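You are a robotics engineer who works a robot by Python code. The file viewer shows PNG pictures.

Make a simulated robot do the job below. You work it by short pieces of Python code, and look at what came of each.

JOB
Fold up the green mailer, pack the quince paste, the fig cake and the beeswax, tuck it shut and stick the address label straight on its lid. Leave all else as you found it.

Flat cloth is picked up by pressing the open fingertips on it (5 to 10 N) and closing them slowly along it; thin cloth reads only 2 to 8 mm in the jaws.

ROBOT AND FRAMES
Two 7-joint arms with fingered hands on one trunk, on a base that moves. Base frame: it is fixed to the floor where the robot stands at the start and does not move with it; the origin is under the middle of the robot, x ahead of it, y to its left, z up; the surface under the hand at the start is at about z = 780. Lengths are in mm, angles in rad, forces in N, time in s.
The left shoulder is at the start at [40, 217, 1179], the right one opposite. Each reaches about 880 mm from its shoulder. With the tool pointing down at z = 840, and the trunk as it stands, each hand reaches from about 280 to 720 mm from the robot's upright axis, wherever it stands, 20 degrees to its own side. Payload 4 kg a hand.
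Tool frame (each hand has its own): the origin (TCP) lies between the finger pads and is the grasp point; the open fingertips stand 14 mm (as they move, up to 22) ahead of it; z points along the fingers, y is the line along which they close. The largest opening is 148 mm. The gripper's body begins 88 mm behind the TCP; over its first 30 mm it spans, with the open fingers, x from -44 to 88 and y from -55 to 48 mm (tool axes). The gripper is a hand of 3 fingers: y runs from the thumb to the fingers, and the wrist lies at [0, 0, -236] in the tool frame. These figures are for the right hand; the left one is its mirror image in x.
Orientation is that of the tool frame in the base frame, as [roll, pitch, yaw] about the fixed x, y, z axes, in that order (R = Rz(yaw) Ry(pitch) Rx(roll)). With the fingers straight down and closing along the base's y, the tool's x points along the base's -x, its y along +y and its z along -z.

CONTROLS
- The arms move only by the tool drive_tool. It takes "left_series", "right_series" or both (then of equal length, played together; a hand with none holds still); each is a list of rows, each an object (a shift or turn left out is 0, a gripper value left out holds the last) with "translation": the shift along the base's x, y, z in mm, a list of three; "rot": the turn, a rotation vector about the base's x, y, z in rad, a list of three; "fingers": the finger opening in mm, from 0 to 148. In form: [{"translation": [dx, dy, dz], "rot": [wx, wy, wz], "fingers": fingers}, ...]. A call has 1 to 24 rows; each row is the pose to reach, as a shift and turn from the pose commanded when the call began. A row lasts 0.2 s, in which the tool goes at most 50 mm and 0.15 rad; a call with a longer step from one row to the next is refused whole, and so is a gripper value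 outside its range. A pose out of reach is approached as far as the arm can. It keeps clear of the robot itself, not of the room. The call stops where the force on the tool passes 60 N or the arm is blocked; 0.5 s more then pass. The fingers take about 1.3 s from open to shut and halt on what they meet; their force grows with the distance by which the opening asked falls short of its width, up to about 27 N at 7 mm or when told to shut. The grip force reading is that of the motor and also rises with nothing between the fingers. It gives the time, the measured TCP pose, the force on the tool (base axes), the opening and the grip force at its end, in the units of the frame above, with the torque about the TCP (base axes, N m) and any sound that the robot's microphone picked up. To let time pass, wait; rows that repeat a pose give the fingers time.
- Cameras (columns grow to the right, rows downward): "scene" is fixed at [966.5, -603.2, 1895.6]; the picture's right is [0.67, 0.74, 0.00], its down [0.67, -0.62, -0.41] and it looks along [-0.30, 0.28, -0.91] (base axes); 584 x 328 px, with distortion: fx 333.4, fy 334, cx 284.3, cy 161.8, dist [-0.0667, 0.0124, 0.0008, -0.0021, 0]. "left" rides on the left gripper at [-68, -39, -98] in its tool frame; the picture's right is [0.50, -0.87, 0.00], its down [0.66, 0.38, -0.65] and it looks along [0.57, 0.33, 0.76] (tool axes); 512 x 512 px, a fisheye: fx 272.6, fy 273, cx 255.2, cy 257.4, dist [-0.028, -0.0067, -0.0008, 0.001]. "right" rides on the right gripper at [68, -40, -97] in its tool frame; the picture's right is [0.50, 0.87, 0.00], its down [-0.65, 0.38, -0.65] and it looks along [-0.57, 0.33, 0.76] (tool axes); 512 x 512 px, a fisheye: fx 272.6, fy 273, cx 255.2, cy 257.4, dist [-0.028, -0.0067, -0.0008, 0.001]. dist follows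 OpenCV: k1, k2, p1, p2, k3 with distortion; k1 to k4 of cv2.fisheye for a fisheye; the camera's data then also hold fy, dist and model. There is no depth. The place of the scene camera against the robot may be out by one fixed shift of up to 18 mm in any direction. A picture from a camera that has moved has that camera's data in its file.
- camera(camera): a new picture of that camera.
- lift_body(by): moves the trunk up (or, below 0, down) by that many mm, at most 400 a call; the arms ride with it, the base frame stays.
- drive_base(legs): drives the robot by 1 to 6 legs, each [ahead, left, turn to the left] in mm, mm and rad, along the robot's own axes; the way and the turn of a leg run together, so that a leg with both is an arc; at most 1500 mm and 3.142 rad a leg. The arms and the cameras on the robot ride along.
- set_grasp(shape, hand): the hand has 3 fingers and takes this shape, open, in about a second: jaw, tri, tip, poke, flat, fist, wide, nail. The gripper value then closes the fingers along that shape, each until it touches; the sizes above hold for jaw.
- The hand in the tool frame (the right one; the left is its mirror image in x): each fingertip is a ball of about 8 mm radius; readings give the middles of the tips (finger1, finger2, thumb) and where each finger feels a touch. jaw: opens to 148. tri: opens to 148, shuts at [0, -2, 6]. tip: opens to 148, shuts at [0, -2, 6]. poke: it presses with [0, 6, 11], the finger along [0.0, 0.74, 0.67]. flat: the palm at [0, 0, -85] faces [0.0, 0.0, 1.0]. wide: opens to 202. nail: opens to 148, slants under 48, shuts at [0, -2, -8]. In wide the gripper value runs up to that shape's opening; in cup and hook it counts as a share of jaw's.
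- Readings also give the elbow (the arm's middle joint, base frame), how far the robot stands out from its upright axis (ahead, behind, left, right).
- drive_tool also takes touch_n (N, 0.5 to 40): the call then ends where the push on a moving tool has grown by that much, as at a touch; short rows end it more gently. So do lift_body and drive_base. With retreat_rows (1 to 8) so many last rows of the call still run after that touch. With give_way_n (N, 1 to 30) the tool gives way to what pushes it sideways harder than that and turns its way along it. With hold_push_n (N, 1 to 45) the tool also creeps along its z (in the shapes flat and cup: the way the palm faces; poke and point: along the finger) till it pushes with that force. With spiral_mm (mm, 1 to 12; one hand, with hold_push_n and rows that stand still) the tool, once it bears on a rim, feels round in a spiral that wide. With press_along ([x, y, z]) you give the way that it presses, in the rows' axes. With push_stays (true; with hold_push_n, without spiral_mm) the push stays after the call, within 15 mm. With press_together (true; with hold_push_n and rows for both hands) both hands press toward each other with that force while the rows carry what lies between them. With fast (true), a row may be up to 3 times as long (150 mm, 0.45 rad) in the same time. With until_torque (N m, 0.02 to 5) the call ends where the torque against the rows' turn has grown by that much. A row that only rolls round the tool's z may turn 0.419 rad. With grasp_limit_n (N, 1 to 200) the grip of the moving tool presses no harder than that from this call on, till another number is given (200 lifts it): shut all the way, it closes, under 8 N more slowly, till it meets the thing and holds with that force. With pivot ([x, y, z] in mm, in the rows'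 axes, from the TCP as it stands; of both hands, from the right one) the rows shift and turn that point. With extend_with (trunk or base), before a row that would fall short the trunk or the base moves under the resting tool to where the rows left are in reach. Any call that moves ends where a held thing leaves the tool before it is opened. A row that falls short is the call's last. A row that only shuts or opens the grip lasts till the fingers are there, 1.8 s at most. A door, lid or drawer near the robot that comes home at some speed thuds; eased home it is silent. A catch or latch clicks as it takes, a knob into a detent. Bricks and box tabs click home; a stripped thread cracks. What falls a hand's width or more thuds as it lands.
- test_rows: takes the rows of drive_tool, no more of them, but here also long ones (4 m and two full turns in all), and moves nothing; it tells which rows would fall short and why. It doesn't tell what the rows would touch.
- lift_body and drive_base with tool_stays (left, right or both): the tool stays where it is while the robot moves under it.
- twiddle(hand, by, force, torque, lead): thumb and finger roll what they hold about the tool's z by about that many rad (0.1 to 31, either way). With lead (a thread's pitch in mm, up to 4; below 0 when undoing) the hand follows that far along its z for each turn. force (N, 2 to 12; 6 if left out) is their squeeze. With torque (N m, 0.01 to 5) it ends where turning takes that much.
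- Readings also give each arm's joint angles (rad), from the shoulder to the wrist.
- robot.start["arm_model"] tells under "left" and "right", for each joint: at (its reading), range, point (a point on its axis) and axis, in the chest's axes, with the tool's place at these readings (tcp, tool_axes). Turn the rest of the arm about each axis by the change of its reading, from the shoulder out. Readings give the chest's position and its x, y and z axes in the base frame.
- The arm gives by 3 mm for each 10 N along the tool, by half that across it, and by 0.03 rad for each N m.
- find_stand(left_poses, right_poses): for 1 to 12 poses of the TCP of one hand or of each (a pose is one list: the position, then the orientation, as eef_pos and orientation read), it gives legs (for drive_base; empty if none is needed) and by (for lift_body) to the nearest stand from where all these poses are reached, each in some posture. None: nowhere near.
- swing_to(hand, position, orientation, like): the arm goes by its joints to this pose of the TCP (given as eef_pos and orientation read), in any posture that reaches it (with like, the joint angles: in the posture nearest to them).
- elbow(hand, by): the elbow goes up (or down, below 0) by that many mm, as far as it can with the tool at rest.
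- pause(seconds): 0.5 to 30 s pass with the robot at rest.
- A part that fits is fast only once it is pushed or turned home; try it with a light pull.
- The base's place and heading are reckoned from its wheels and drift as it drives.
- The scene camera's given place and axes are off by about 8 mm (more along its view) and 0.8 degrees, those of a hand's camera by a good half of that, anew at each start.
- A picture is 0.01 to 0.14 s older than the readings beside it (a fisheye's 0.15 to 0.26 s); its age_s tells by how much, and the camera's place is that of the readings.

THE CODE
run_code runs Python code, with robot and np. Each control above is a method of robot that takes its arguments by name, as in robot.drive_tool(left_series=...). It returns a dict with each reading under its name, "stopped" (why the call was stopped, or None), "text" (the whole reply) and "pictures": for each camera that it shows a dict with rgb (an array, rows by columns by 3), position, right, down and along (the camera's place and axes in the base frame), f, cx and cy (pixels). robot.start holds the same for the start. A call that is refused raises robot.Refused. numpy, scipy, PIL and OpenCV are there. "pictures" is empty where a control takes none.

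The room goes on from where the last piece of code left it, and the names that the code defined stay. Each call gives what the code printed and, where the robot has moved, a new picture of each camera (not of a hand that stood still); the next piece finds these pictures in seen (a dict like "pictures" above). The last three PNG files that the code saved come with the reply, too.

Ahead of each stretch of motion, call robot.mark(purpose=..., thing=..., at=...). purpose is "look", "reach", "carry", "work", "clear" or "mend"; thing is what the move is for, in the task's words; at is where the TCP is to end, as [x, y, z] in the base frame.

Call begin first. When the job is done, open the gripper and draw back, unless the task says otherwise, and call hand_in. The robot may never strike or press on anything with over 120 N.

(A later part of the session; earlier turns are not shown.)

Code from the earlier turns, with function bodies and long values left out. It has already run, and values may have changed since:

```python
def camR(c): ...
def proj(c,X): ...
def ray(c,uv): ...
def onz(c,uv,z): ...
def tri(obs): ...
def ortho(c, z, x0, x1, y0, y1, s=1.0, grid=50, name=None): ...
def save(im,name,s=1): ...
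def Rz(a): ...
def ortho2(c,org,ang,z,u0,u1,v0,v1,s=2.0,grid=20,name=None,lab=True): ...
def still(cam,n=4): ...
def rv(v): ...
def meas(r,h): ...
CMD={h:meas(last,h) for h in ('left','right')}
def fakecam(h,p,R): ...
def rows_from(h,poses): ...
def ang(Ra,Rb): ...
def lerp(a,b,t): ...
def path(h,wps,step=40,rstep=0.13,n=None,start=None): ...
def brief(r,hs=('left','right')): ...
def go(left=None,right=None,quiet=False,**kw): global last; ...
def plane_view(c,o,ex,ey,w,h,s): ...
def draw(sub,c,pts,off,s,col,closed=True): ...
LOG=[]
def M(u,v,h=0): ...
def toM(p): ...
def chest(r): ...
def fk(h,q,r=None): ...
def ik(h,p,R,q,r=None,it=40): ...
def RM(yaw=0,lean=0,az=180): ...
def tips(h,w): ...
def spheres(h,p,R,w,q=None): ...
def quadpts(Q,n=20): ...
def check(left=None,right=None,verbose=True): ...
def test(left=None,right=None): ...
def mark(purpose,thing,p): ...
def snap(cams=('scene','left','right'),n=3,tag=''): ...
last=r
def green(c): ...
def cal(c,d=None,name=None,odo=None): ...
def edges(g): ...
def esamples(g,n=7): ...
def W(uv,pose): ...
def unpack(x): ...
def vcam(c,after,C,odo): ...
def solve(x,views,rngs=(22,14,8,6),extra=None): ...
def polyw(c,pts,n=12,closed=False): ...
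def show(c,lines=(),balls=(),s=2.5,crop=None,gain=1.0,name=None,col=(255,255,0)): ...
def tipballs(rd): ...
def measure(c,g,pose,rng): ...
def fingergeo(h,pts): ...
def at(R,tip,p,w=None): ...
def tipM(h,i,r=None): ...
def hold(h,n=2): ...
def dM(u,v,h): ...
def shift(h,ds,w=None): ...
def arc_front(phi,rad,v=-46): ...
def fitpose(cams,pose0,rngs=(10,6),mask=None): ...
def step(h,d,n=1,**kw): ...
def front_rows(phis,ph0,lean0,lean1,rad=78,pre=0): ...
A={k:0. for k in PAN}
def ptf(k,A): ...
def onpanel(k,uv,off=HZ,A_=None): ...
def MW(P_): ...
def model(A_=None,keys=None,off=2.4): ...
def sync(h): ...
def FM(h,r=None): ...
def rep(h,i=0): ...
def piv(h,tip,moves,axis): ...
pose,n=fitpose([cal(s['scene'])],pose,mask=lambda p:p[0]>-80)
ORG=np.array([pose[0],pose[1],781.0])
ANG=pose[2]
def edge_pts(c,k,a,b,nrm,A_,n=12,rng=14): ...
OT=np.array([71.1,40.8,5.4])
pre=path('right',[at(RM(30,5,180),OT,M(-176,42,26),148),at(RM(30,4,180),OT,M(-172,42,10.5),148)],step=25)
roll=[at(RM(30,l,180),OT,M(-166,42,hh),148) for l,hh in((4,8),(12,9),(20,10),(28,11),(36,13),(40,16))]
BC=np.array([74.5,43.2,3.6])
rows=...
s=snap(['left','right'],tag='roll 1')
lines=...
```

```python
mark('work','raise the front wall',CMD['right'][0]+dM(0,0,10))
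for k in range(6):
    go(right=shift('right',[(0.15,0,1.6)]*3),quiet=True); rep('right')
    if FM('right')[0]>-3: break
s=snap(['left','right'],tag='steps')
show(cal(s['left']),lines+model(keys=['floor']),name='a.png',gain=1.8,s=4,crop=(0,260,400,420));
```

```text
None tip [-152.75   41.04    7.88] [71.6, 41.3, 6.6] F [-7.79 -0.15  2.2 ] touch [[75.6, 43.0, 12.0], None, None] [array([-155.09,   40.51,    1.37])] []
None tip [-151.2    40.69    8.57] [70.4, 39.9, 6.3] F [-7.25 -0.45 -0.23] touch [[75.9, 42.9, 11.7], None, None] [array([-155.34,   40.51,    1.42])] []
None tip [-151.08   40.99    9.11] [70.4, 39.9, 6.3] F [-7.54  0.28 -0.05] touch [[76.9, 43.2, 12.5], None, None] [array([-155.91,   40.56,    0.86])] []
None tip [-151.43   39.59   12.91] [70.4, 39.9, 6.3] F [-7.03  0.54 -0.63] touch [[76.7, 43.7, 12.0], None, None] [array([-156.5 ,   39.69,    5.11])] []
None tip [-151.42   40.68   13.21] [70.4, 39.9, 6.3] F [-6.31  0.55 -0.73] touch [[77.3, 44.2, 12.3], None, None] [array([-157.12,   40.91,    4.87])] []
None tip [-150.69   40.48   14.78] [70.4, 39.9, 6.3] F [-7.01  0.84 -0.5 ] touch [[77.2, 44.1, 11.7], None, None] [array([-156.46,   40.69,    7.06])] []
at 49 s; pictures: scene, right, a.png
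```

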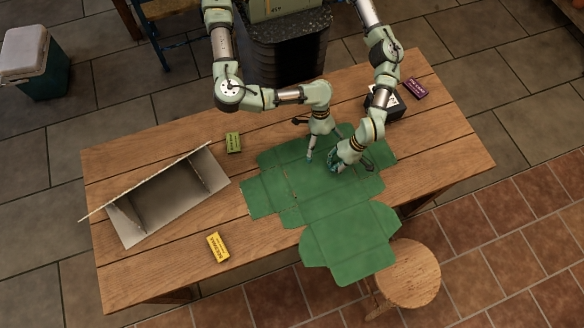

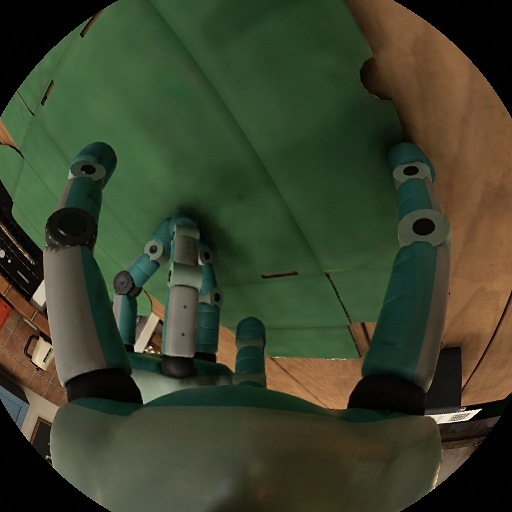

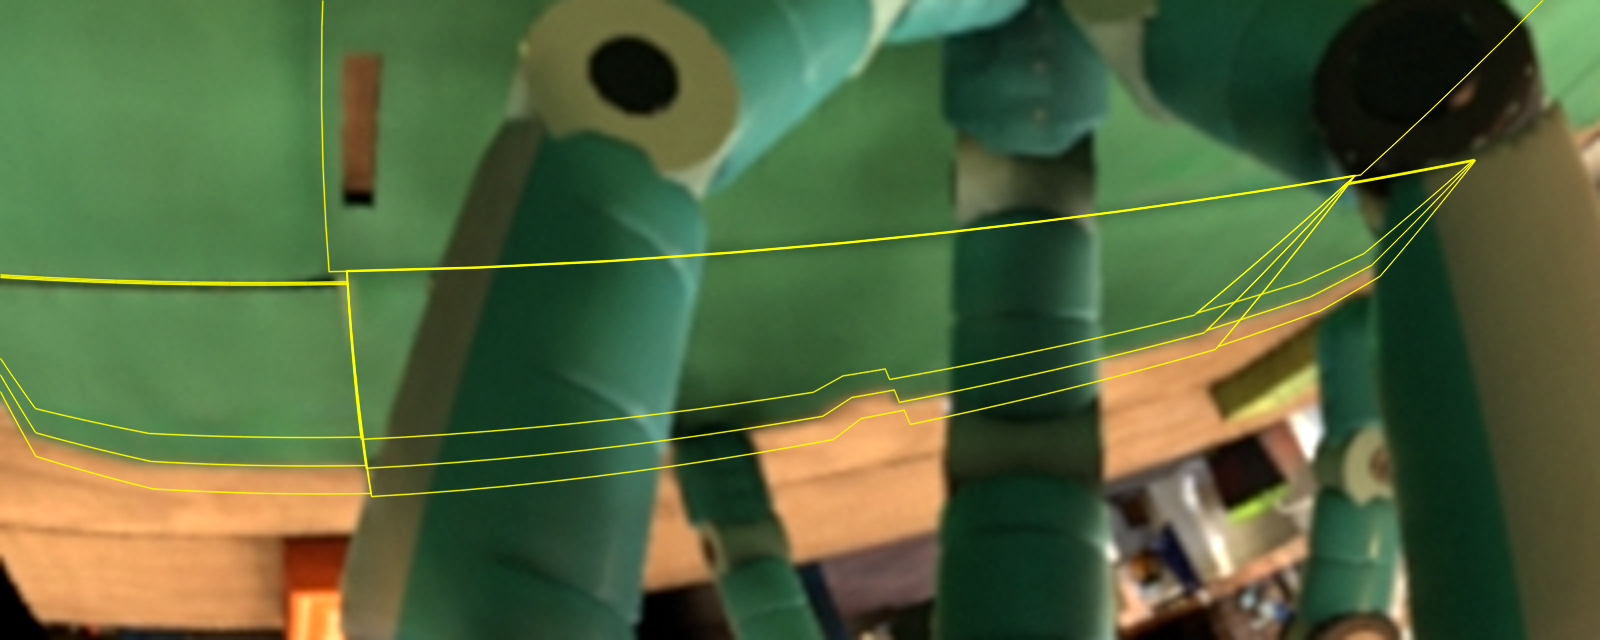

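```python
NC=np.array([77.2,44.1,11.9])
def arcmoves(ph0,phis,leans,rad=77,pre=0):
    a0=np.radians(ph0); out=[]
    for k,(ph,l) in enumerate(zip(phis,leans)):
        a=np.radians(ph); rr=rad-pre*(k+1)/len(phis)
        out.append(((-rr*np.cos(a)+rad*np.cos(a0),0,rr*np.sin(a)-rad*np.sin(a0)),l))
    return out
rows=piv('right',NC,arcmoves(5,[7,9.5,12,15],[1,2,3,4],rad=75,pre=0.5),(0,-1,0))
mark('work','raise the front wall',rows[-1][0])
go(right=rows,quiet=True); rep('right')
if FM('right')[0]<-3:
    rows=piv('right',NC,arcmoves(15,[18,22,26,30],[1,2,3,4],rad=75,pre=0.3),(0,-1,0))
    go(right=rows+rows[-1:],quiet=True); rep('right')
s=snap(['left','right'],tag='front 30')
lines=[]
for a in (10,20,30): lines+=model(dict(A,front=a),['front','feL','feR'])
show(cal(s['left']),lines+model(keys=['floor']),name='a.png',gain=1.8,s=4,crop=(0,260,400,450));
```

```text
None tip [-137.95   39.41   28.52] [64.3, 36.9, 9.0] F [-0.08  0.5  -0.7 ] touch [None, [-74.4, 37.3, -7.7], None] [array([-35.73, 109.56,  92.91])] []
at 51 s; pictures: scene, right, a.png
```

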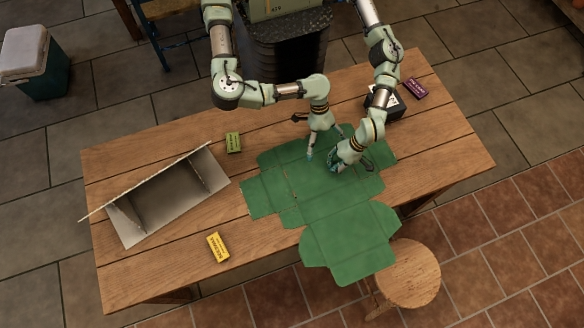

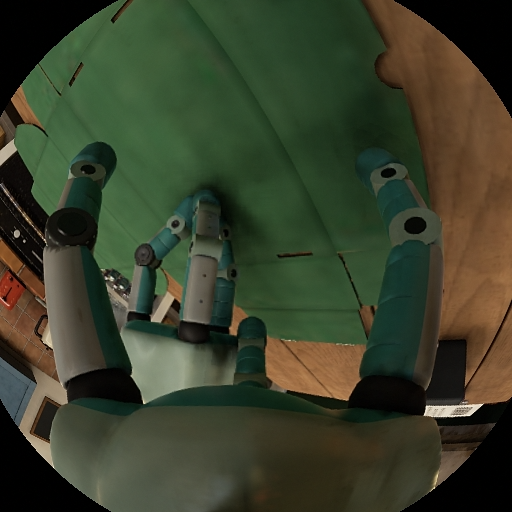

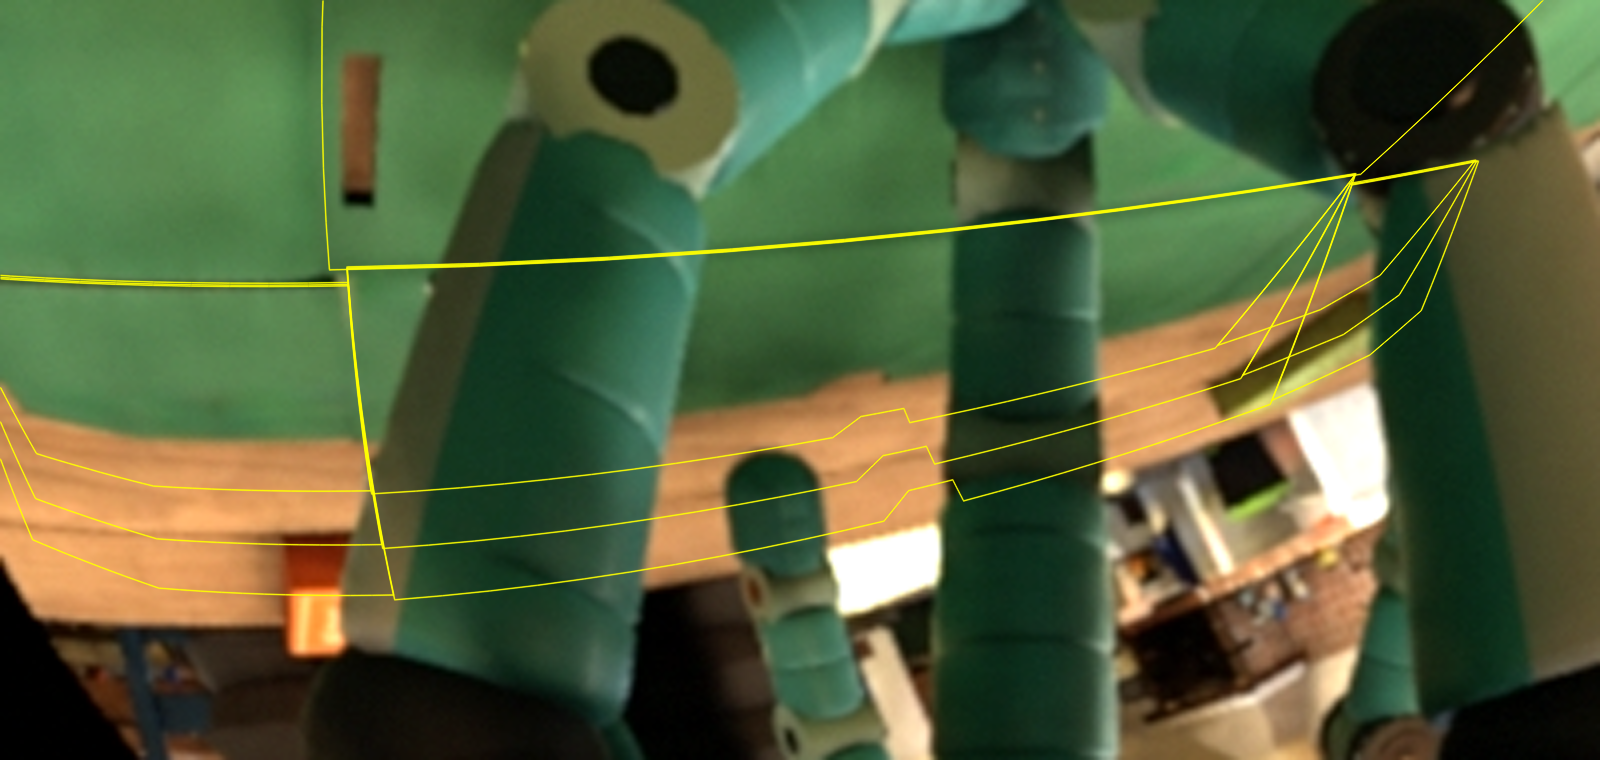

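```python
sync('right')
MT=np.array([0.866*40,0.5*40,0])
rows=path('right',[at(RM(30,14,180),MT,M(-180,22,26),64)],step=20)
check(None,rows)
mark('mend','get under the front wall',rows[-1][0])
go(right=rows+rows[-1:],quiet=True); rep('right'); print(last['right_fingertips'],last['right_width'])
s=snap(['right','left'],tag='w64')
show(cal(s['right']),[],tipballs(s['read']),name='a.png',gain=1.5,s=4,crop=(0,100,512,400));
```

```text
4 rows {'right -ikerr': (np.float64(-0.0), 0), 'right board': (75, 3, 33), 'right disp': (170, 0, 7), 'hands': (22, 0, (21, 8))}
  right [ 1.37  0.36 -1.75  1.9  -2.59  1.67  2.14] elbow [-233. -249.  321.]
None tip [-176.95   24.59   27.07] [33.0, 19.2, 0.5] F [-0.28 -0.1  -1.  ] touch None [] []
[[33.0, 19.2, 0.5], [-33.0, 18.8, 1.7], [-0.9, -38.9, 1.8]] 63.1
at 53 s; pictures: scene, right
```

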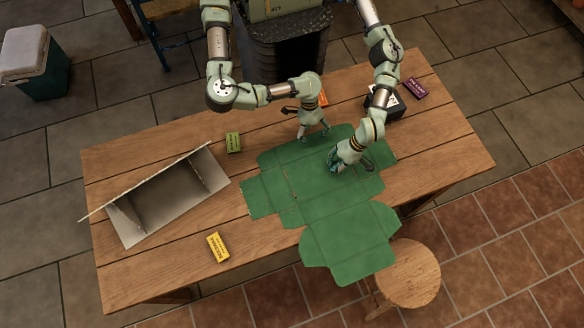

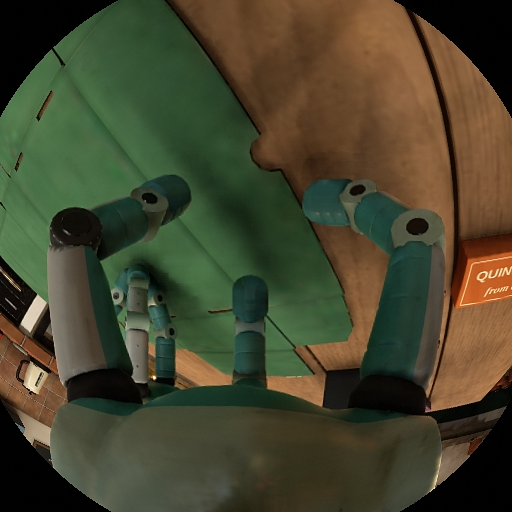

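```python
def capfind(c,uv,r=9):
    im=c['rgb'].astype(float).sum(-1); x,y=int(uv[0]),int(uv[1]); sub=im[y-r:y+r+1,x-r:x+r+1]
    from scipy.ndimage import label
    m=sub<(sub.min()+sub.max())*0.35; L,n=label(m); m=L==L[r,r]; yy,xx=np.nonzero(m); return (x-r+xx.mean(),y-r+yy.mean())
c=LOG[-1]['right']
a=capfind(c,(358,189),12); b=capfind(c,(149,198),12); print(a,b)
fingergeo('right',[('dip',1,a,10.5),('dip',3,b,10.5),('pip',1,(418,227),12)])
show(cal(c),[],tipballs(LOG[-1]['read']),name='a.png',gain=1.5,s=3,crop=(0,100,512,400));
```

```text
(np.float64(356.9583333333333), np.float64(189.675)) (np.float64(149.51127819548873), np.float64(197.88721804511277))
right dip 1 r 55.7 z -14.2 dist 111
right dip 3 r 50.8 z -17.9 dist 110
right pip 1 r 65.8 z -49.0 dist 85
at 53 s; pictures: a.png
```

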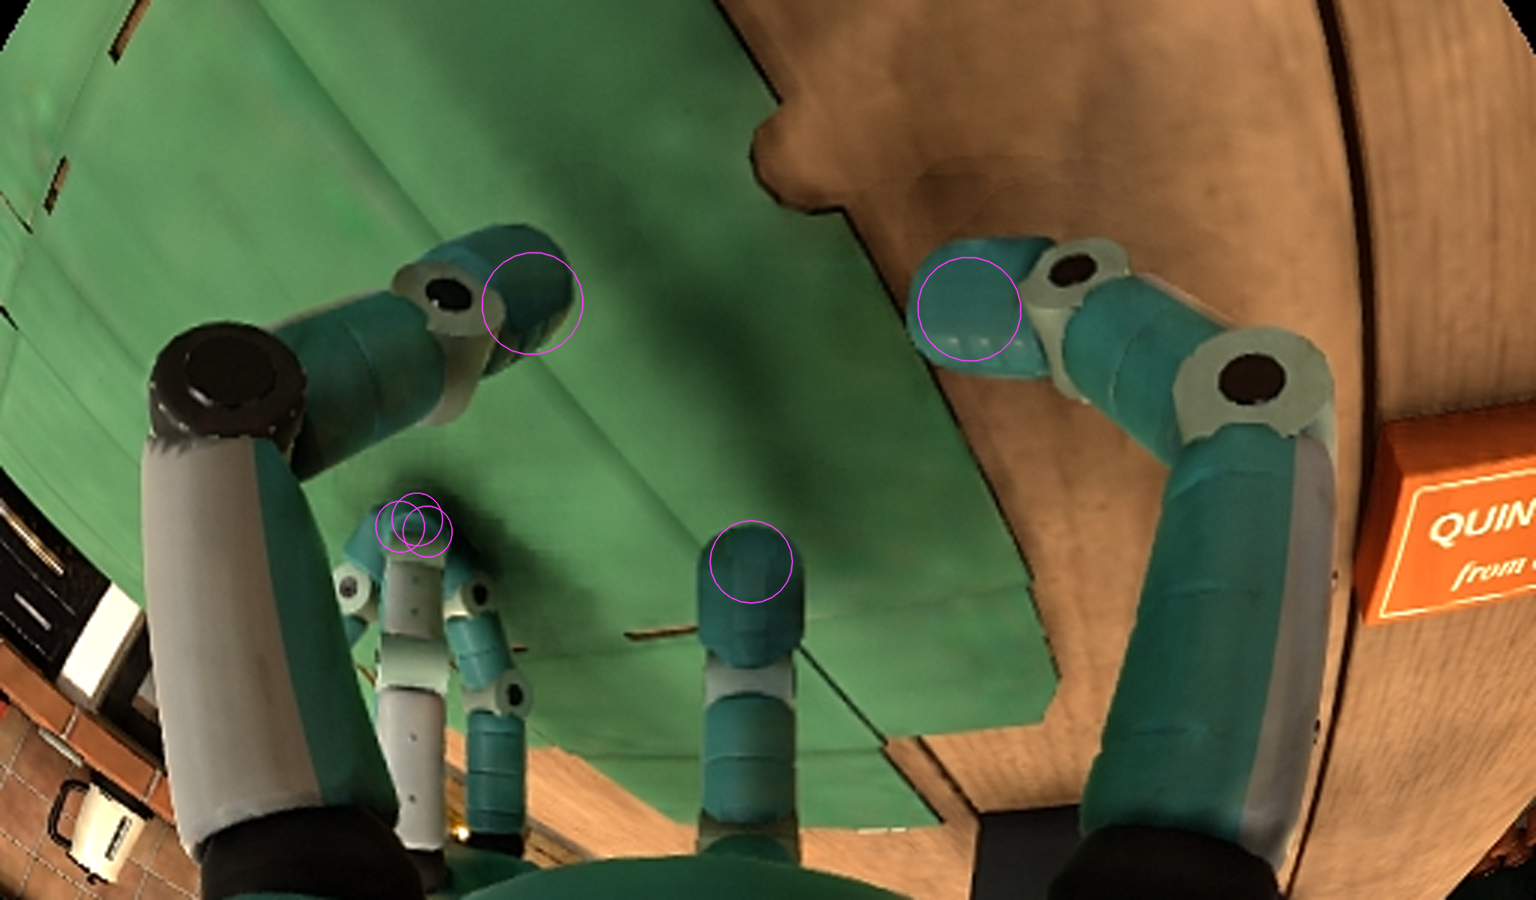

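```python
sync('right')
MT=np.array([33.0,19.2,0.7])
rows=path('right',[at(RM(30,13,180),MT,M(-171,24,9.5),64)],step=12)
mark('work','get under the front wall',at(RM(30,13,180),MT,M(-162,24,7))[0])
go(right=rows,quiet=True); rep('right')
go(right=shift('right',[(0,0,-2)]*2+[(1,0,-2),(2,0,-2),(3,0,-2),(3,0,-2),(3,0,-2)]),hold_push_n=4,press_along=[0,0,-1],push_stays=True,quiet=True); rep('right')
```

```text
None tip [-171.71   22.51    7.17] [34.9, 19.3, 1.7] F [-0.66 -0.24  0.8 ] touch None [] []
None tip [-172.26   22.95    7.02] [35.0, 19.3, 2.1] F [-2.37 -0.34  6.66] touch [[35.3, 18.7, 11.0], None, None] [array([-170.3 ,   22.31,   -1.66])] []
at 56 s; pictures: scene, right
```

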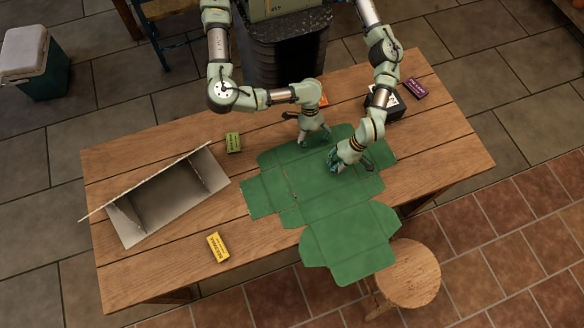

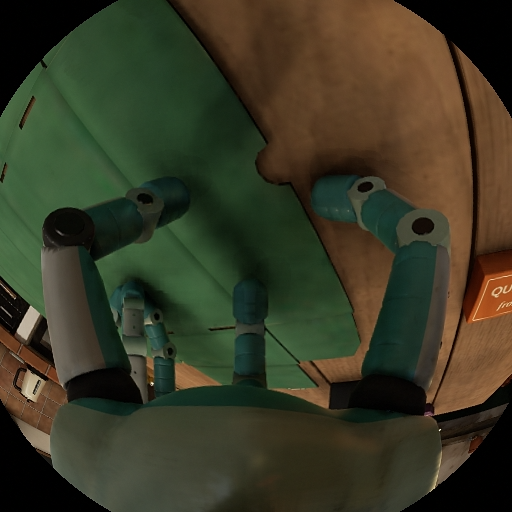

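```python
go(right=shift('right',[(x,0,0.5) for x in (3,6,9,12,14,16,17,17,17)]),hold_push_n=4,press_along=[0,0,-1],push_stays=True,quiet=True); rep('right')
s=snap(['left','right'],tag='nail flush')
lines=[]
for a in (0,5): lines+=model(dict(A,front=a),['front','feL','feR'])
show(cal(s['left']),lines+model(keys=['floor']),name='a.png',gain=1.8,s=4,crop=(0,260,400,420));
show(cal(s['right']),model(keys=['front']),tipballs(s['read']),name='b.png',gain=1.8,s=5,crop=(200,100,460,360));
```

```text
None tip [-160.55   22.05    8.19] [38.6, 22.0, 2.2] F [-7.22  0.01  5.06] touch [[37.4, 21.0, 8.5], None, None] [array([-157.73,   21.8 ,    2.35])] []
at 58 s; pictures: scene, right, a.png, b.png
```

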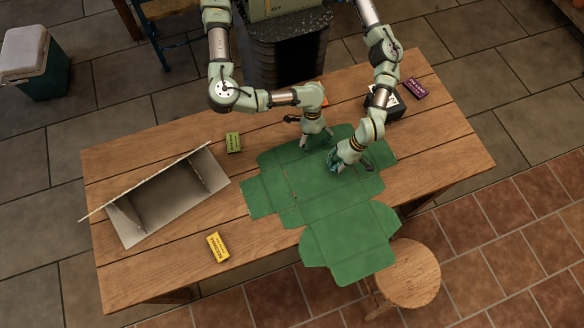

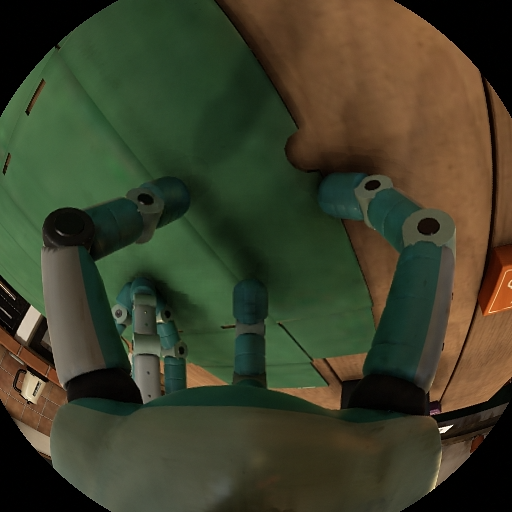

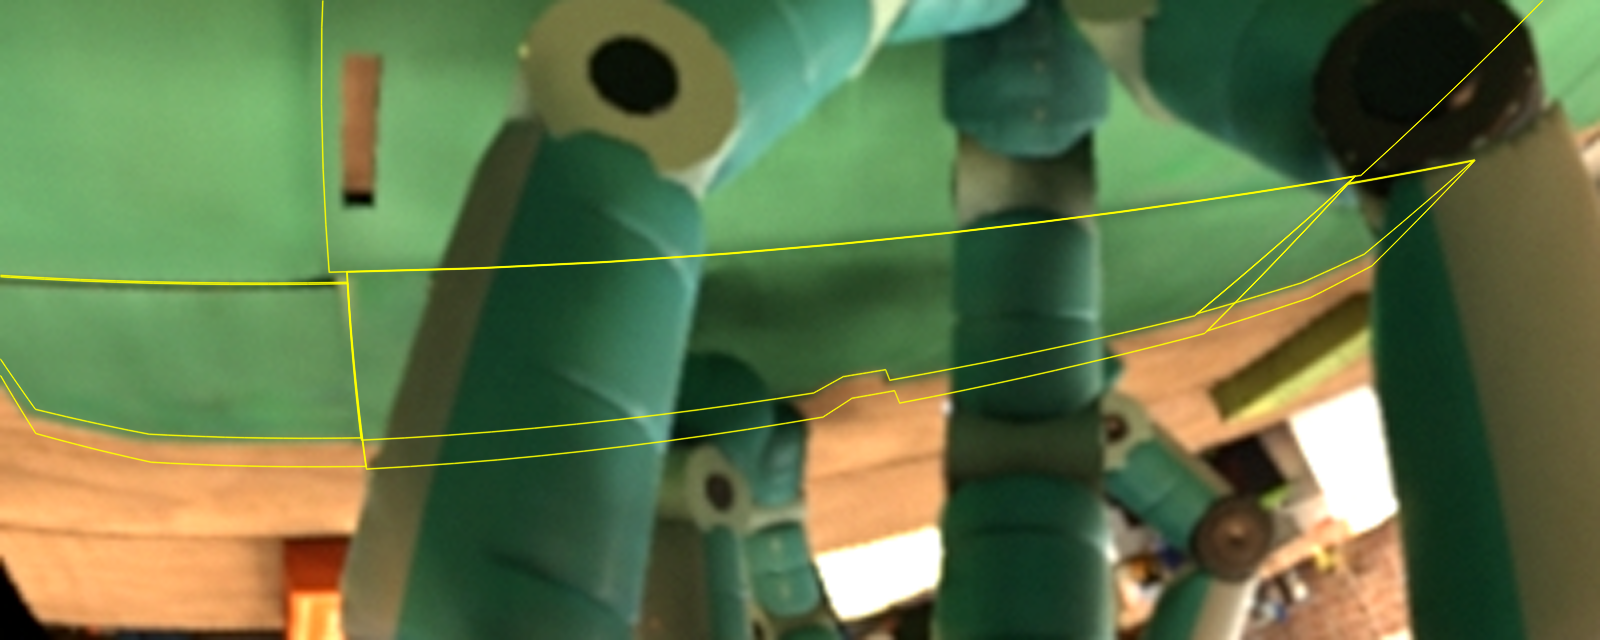

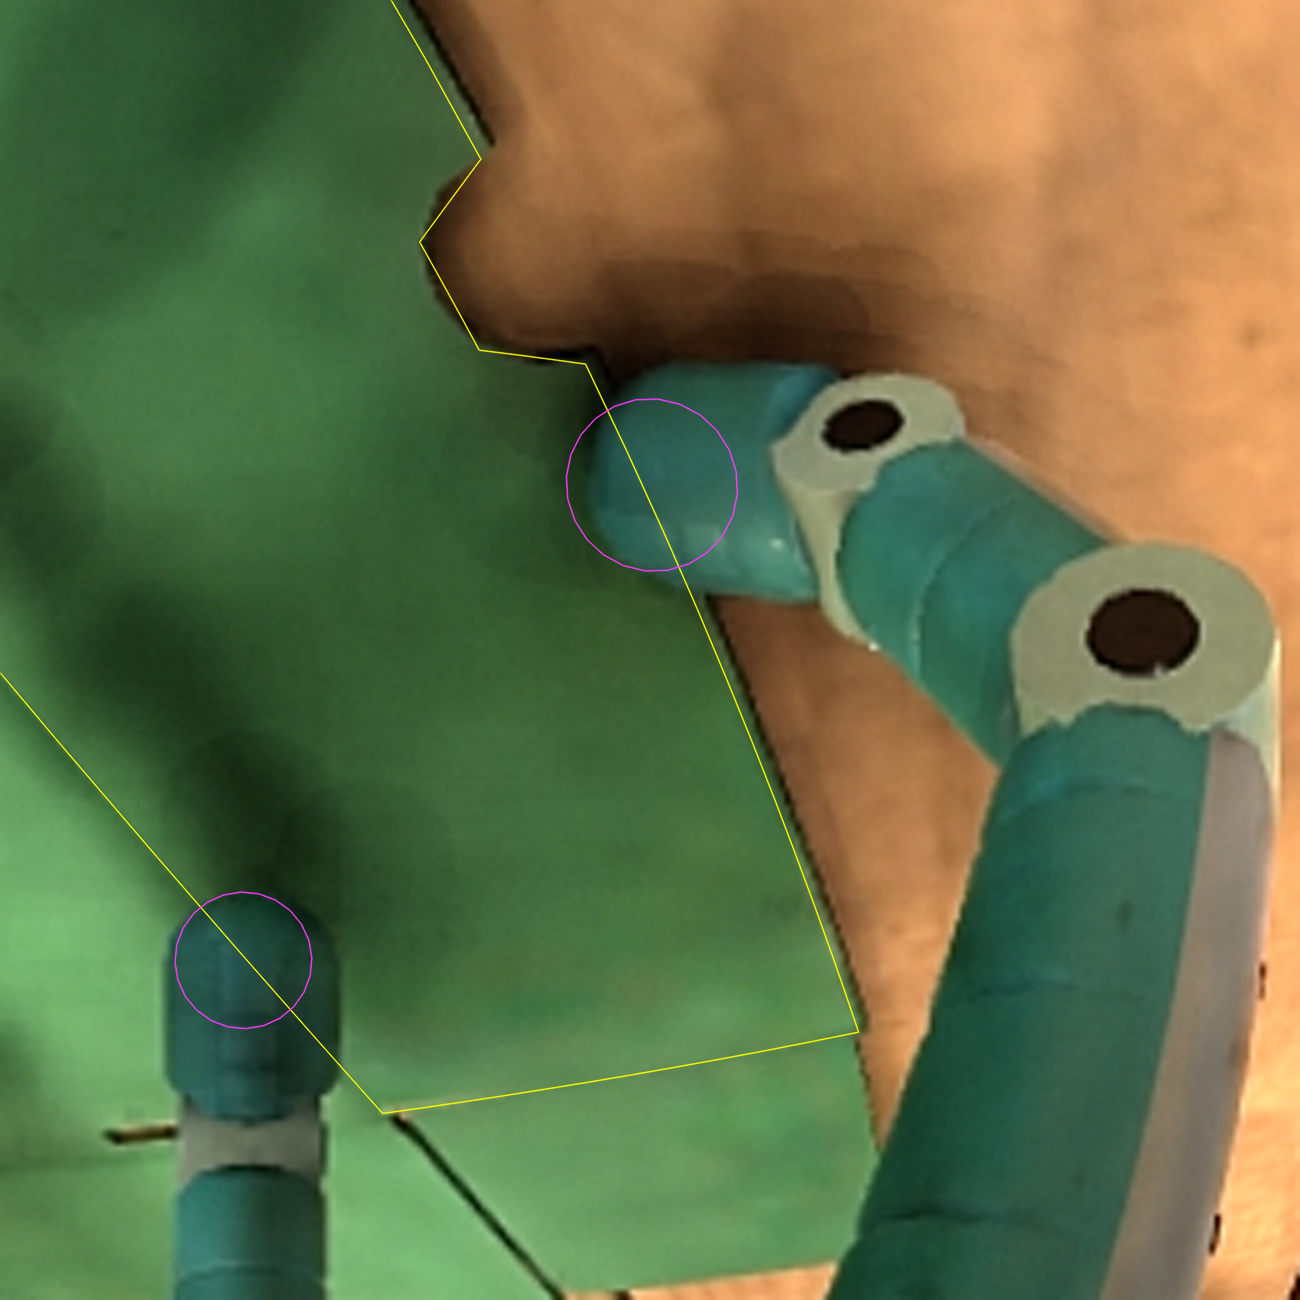

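```python
BC=np.array([38.6,22.0,2.2])
rows=piv('right',BC,[((0,0,0),4),((0,0,0),8),((0,0,0),12),((0,0,0),12),((0,0,0),12)],(0,-1,0))
mark('work','get under the front wall',rows[-1][0])
go(right=rows,hold_push_n=4,press_along=[0,0,-1],push_stays=True,quiet=True); rep('right')
s=snap(['left','right'],tag='nail rolled')
show(cal(s['left']),lines+model(keys=['floor']),name='a.png',gain=1.8,s=4,crop=(0,260,400,420));
show(cal(s['right']),model(keys=['front']),tipballs(s['read']),name='b.png',gain=1.8,s=5,crop=(200,100,460,360));
```

```text
None tip [-162.02   22.61    7.63] [36.3, 21.0, 1.0] F [-13.62   0.44   5.92] touch [[34.8, 18.6, 9.1], None, None] [array([-156.47,   21.33,    1.21])] []
at 59 s; pictures: scene, right, a.png, b.png
```

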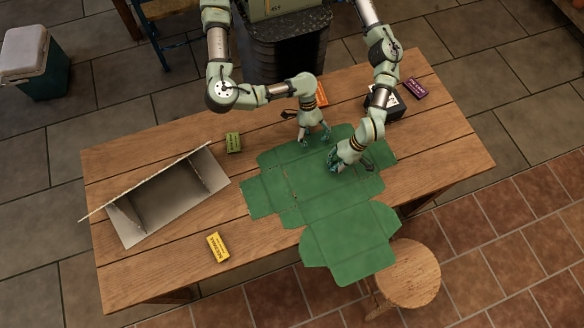

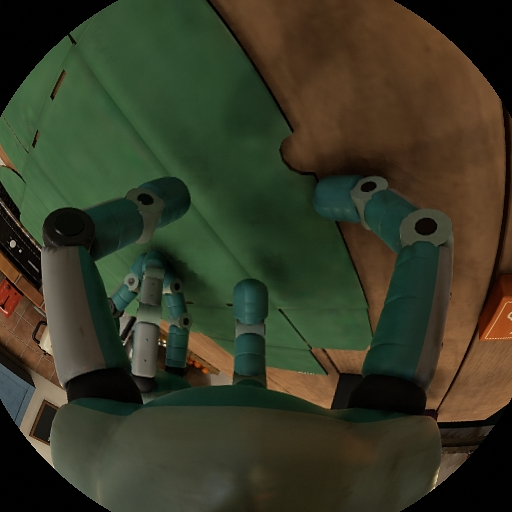

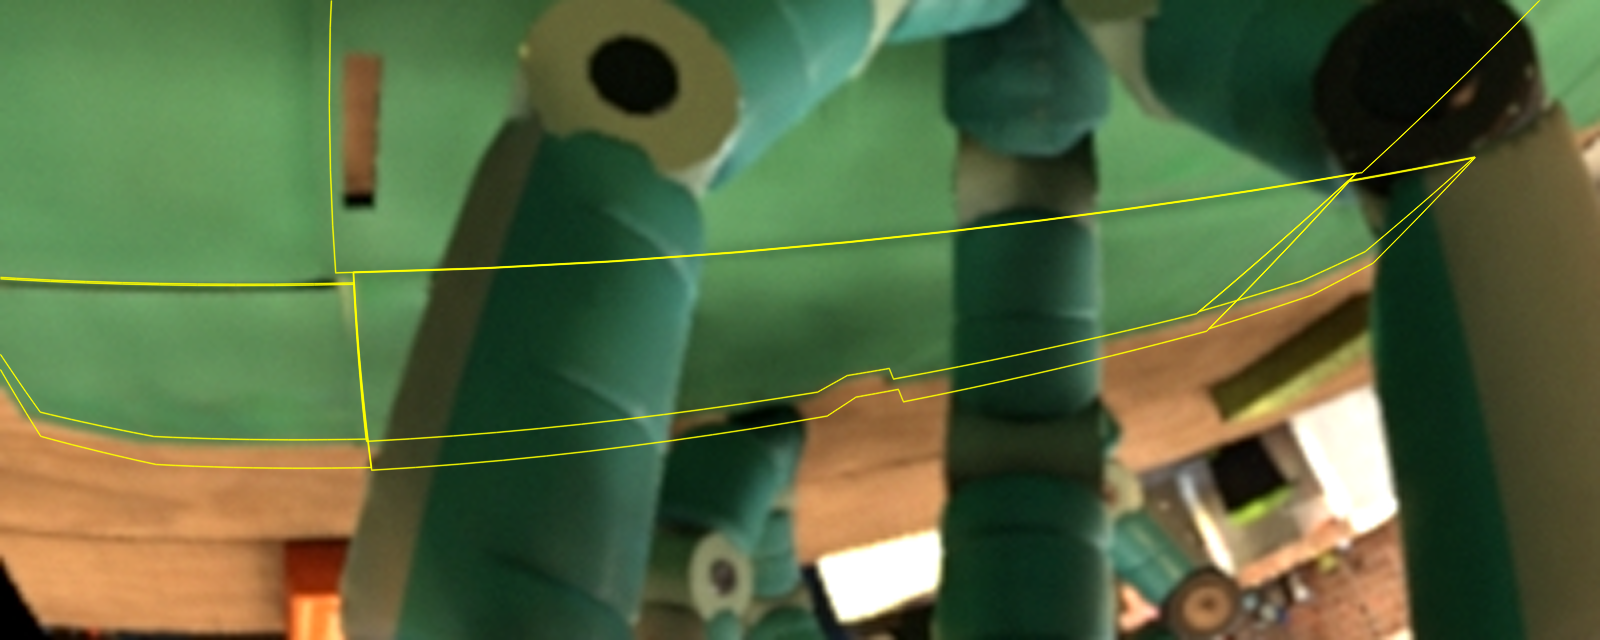

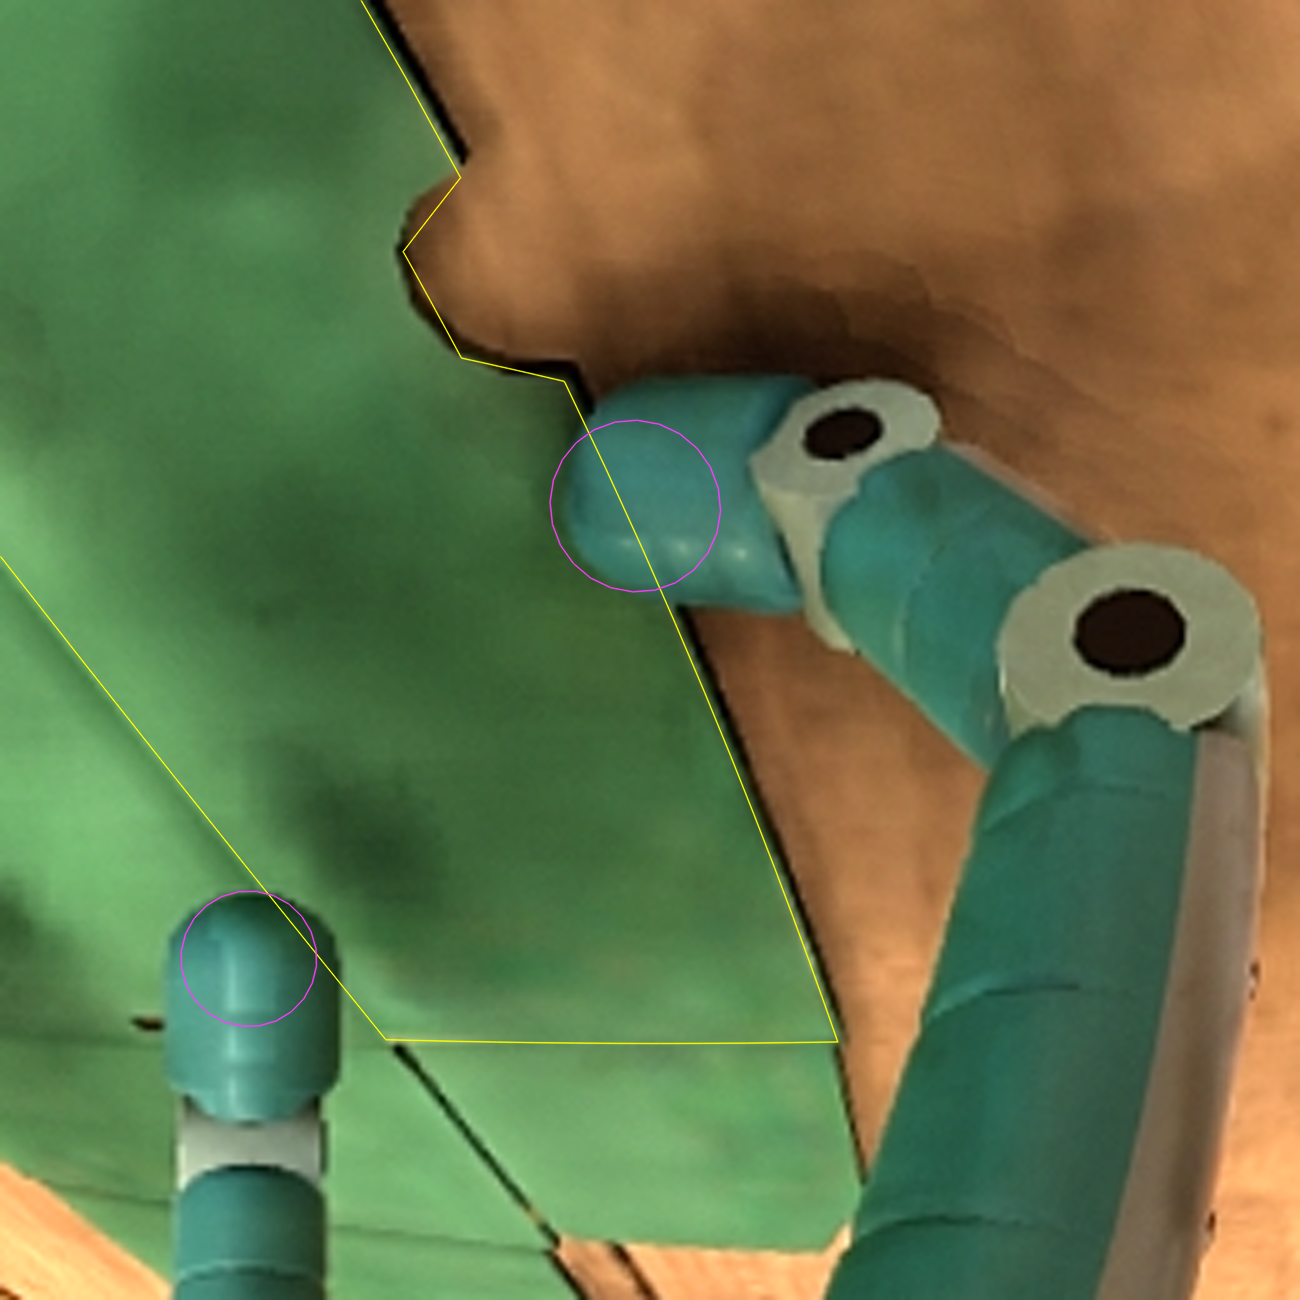

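```python
NC=np.array([34.8,18.6,9.1])
def radial(h='right',i=0):
    p,R=meas(last,h); t=last.get(h+'_touch'); F=FM(h)
    if not t or t[i] is None: return None
    X=toM(p+R@np.array(t[i])); ph=np.arctan2(X[2]-1.2,-80-X[0])
    return np.degrees(ph),np.hypot(X[2]-1.2,X[0]+80),-F[0]*np.cos(ph)+F[2]*np.sin(ph),-(F[0]*np.sin(ph)+F[2]*np.cos(ph))
mark('work','raise the front wall',CMD['right'][0]+dM(8,0,35))
go(right=shift('right',[(0,0,1.5),(0,0,3),(0,0,3)]),quiet=True); print(radial())
ph=0
for k in range(9):
    d=2.5 if k<4 else 4
    rows=piv('right',NC,arcmoves(ph,[ph+d/2,ph+d,ph+d,ph+d],[0,0,0,0],rad=75),(0,-1,0)); ph+=d
    go(right=rows,quiet=True); q=radial(); print(ph,np.round(q,2) if q else None,last['right_fingertips'][0],last['right_touch'] if q else '')
    if not q or q[2]<3: break
s=snap(['left','right'],tag='steps2')
lines=[]
for a in (0,10,20,30): lines+=model(dict(A,front=a),['front','feL','feR'])
show(cal(s['left']),lines+model(keys=['floor']),name='a.png',gain=1.8,s=4,crop=(0,260,400,450));
```

```text
(np.float64(-0.013864412016625536), np.float64(76.28226945362329), np.float64(11.38841440405808), np.float64(-0.40275577616569047))
2.5 [ 1.81 73.78 11.61  0.78] [34.5, 19.1, 1.5] [[33.3, 18.7, 9.8], None, None]
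5.0 [ 4.85 74.45 10.71  1.51] [34.5, 19.1, 1.5] [[33.3, 18.8, 10.3], None, None]
7.5 [ 7.39 73.06  9.78  1.85] [34.1, 20.4, 1.1] [[33.3, 19.3, 10.2], None, None]
10.0 [ 8.68 74.14  8.66  2.15] [34.9, 20.0, 1.6] [[34.2, 20.4, 9.7], None, None]
14.0 [12.02 73.58  9.06  2.75] [34.9, 20.0, 1.6] [[34.5, 19.9, 9.5], None, None]
18.0 [17.41 73.47  9.69  3.54] [34.9, 20.0, 1.6] [[34.0, 19.0, 10.2], None, None]
22.0 None [33.7, 19.8, 0.9]
at 68 s; pictures: scene, right, a.png
```

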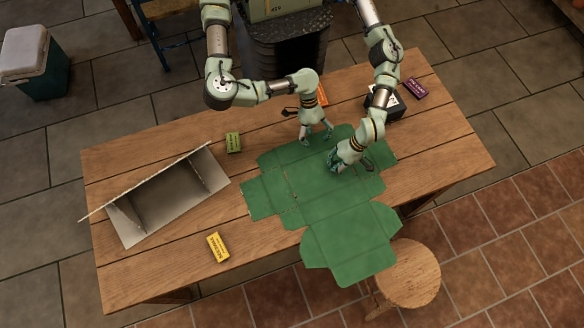

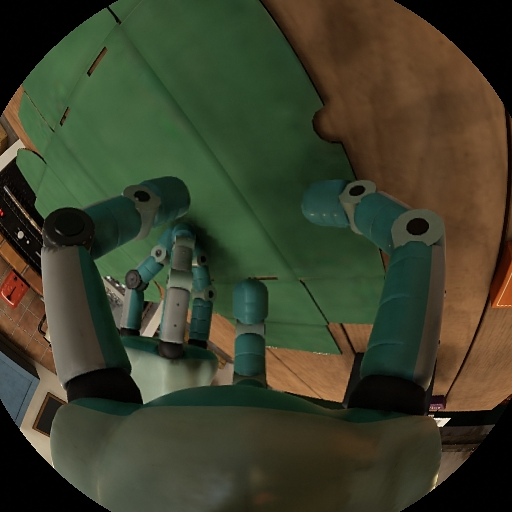

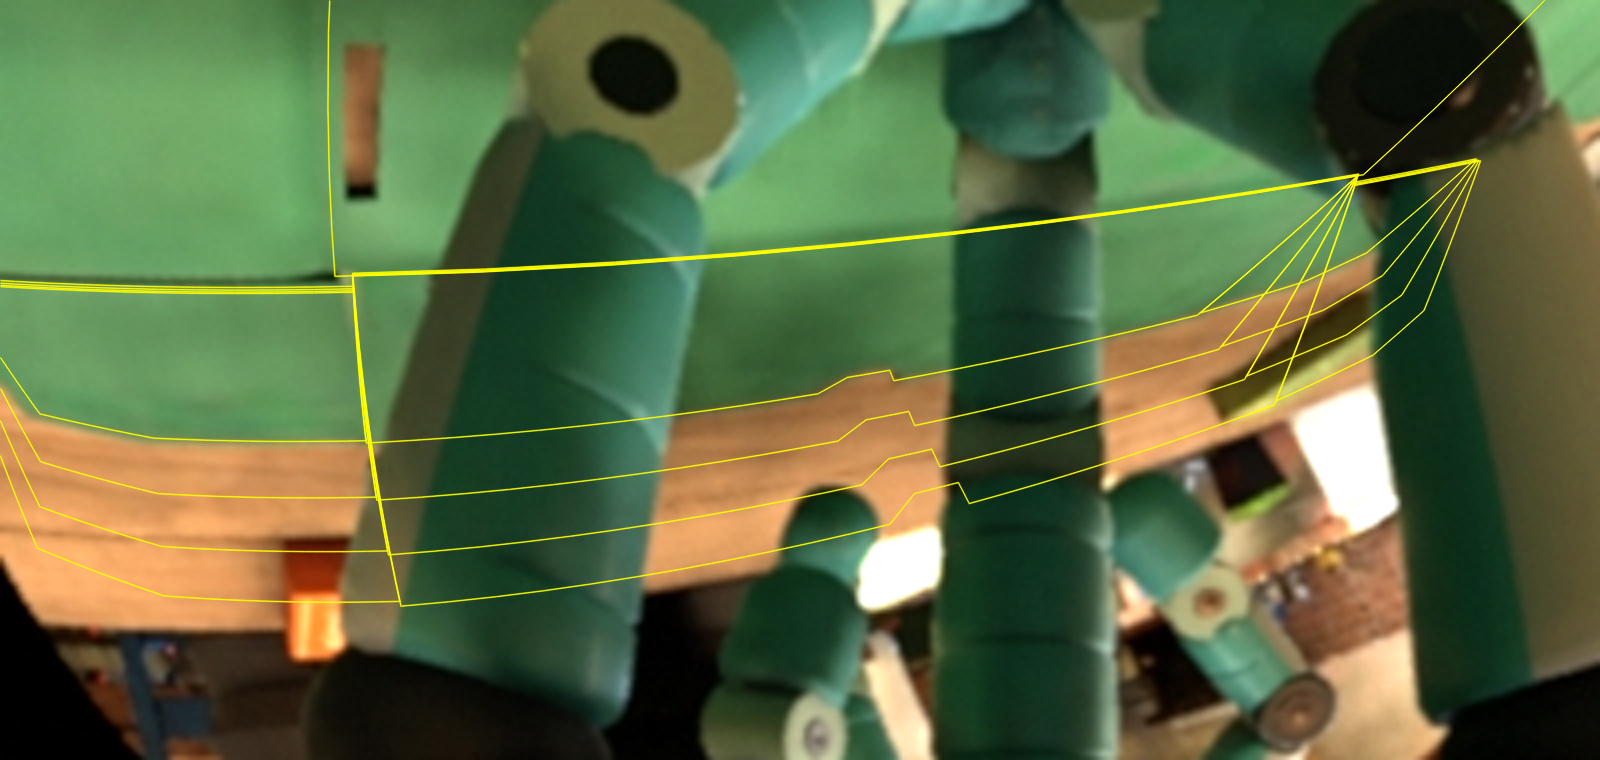

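```python
def repose(mask=None):
    global pose,ORG,ANG
    s=snap(['scene']); pose,n=fitpose([cal(s['scene'])],pose,mask=mask); print('blank moved',toM(np.r_[pose[:2],781])[:2],np.degrees(pose[2]-ANG).round(2),n)
    ORG=np.array([pose[0],pose[1],781.0]); ANG=pose[2]
repose(lambda p:p[0]>-80)
sync('left'); sync('right')
mark('mend','hold the green mailer down harder',CMD['left'][0])
go(left=hold('left',3),hold_push_n=32,press_along=[0,0,-1],push_stays=True,quiet=True); rep('left')
sync('right'); print(last['right_fingertips'])
MT=np.array([34.0,19.5,1.2])
rows=path('right',[at(RM(30,17,180),MT,M(-168,40,24),64),at(RM(30,13,180),MT,M(-171,46,10),64)],step=16)
mark('mend','get under the front wall',at(RM(30,25,180),MT,M(-162,46,7))[0])
go(right=rows,quiet=True); rep('right')
BC=np.array([38.6,22.0,2.2])
rows=piv('right',BC,[((0,0,-2),0),((0,0,-2),0),((3,0,-2),0),((6,0,-2),0),((9,0,-2),0),((12,0,-2),0),((15,0,-2),0),((17,0,-2),0),((18,0,-2),4),((18,0,-2),8),((18,0,-2),12),((18,0,-2),12),((18,0,-2),12)],(0,-1,0))
go(right=rows,hold_push_n=4,press_along=[0,0,-1],push_stays=True,quiet=True); rep('right'); print(FM('left'),tipM('left',0))
```

```text
blank moved [ 3.73 -0.05] 0.37 [126]
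None tip [ 2.93 52.63  9.95] [-3.6, 1.9, 5.2] F [ 1.42  1.59 26.04] touch None [] []
[[33.8, 20.0, 1.2], [-34.0, 20.1, 0.6], [0.1, -40.3, 1.5]]
None tip [-170.67   45.73    8.37] [33.8, 20.0, 1.2] F [-0.18 -0.7   0.6 ] touch [[32.8, 21.9, 10.8], None, None] [array([-168.53,   47.83,   -1.  ])] []
None tip [-161.78   45.95    6.88] [36.8, 21.6, 2.4] F [-9.46 -0.01  6.86] touch [[35.1, 21.4, 9.4], None, None] [array([-157.53,   46.6 ,    1.09])] []
[ 2.71  1.25 31.1 ] [ 2.8  52.78  9.95]
at 73 s; pictures: scene, right
```

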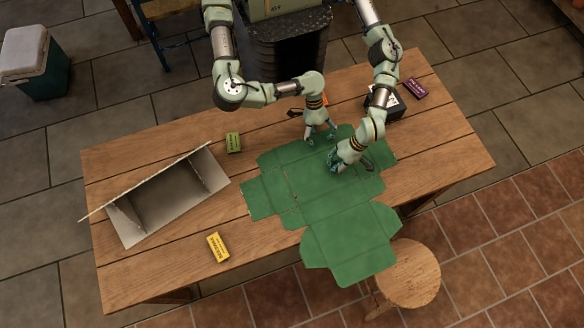

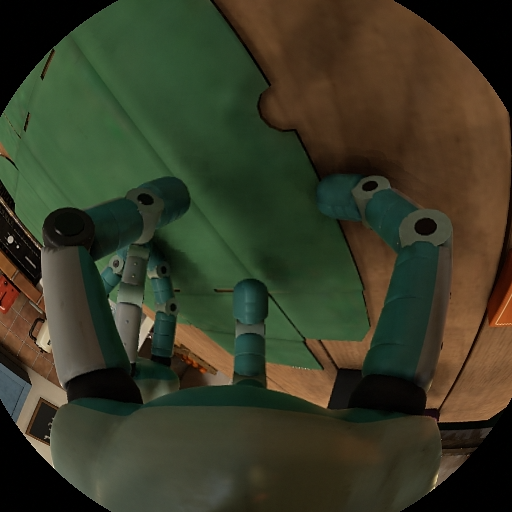

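```python
NC=np.array([35,20.5,9.4])
mark('work','raise the front wall',CMD['right'][0]+dM(30,0,60))
go(right=shift('right',[(1,0,0.5),(2,0,2),(2,0,3),(2,0,3),(2,0,3)]),quiet=True); q=radial(); print(np.round(q,2))
ph=0.; rc=70.
for k in range(8):
    d=8; fl=max(q[3],0.5)+0.175*d; tgt=min(26,max(13,3.7*fl)); dr=float(np.clip((tgt-q[2])/2.0,-1,3))+0.4
    mv=[]
    for t,tr in((0.15,0.5),(0.55,0.9),(1,1),(1,1),(1,1)):
        a=np.radians(ph+d*t); a0=np.radians(ph); rr=rc-dr*tr
        mv.append(((-rr*np.cos(a)+rc*np.cos(a0),0,rr*np.sin(a)-rc*np.sin(a0)),0))
    go(right=piv('right',NC,mv,(0,-1,0)),quiet=True); ph+=d; rc-=dr; q=radial()
    print(ph,round(rc,1),np.round(q,2) if q else None,last['right_fingertips'][0],last.get('right_touch'),FM('left'),last['stopped'])
    if not q or q[2]<4 or ph>=56: break
s=snap(['left','right'],tag='steps3')
lines=[]
for a in (0,10,20,30,45): lines+=model(dict(A,front=a),['front','feL','feR'])
show(cal(s['left']),lines+model(keys=['floor']),name='a.png',gain=1.8,s=4,crop=(0,260,400,480));
```

```text
[ 0.25 78.2  12.68 -2.26]
8.0 69.4 [ 7.62 76.95 15.28  1.78] [36.0, 21.1, 0.8] [[34.8, 19.9, 9.3], None, None] [ 2.79  0.95 30.49] None
16.0 70.0 [15.37 76.78 16.01  2.93] [34.5, 20.3, 1.5] [[33.5, 19.8, 9.8], None, None] [ 3.37  0.7  30.19] None
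24.0 69.6 [21.81 75.9  16.78  4.5 ] [34.5, 20.3, 1.5] [[33.9, 19.1, 10.9], None, None] [ 3.57  0.44 30.26] None
32.0 66.7 [31.38 75.56 22.06  5.2 ] [33.6, 19.5, 0.3] [[32.8, 18.9, 8.9], None, None] [ 5.51  1.44 31.03] None
40.0 65.1 [36.79 76.99 23.56  4.57] [34.5, 18.8, 1.3] [[34.5, 20.3, 9.4], None, None] [ 5.81  2.11 30.41] None
48.0 65.5 [58.03 77.38 15.89  0.3 ] [29.0, 15.3, -2.6] [[25.6, 15.6, 6.0], None, None] [ 4.17  2.14 32.04] None
56.0 66.1 [74.89 76.06 12.68  6.4 ] [18.6, 10.9, -4.7] [[14.9, 9.8, 3.2], None, None] [ 4.23  1.68 31.64] None
at 84 s; pictures: scene, right, a.png
```

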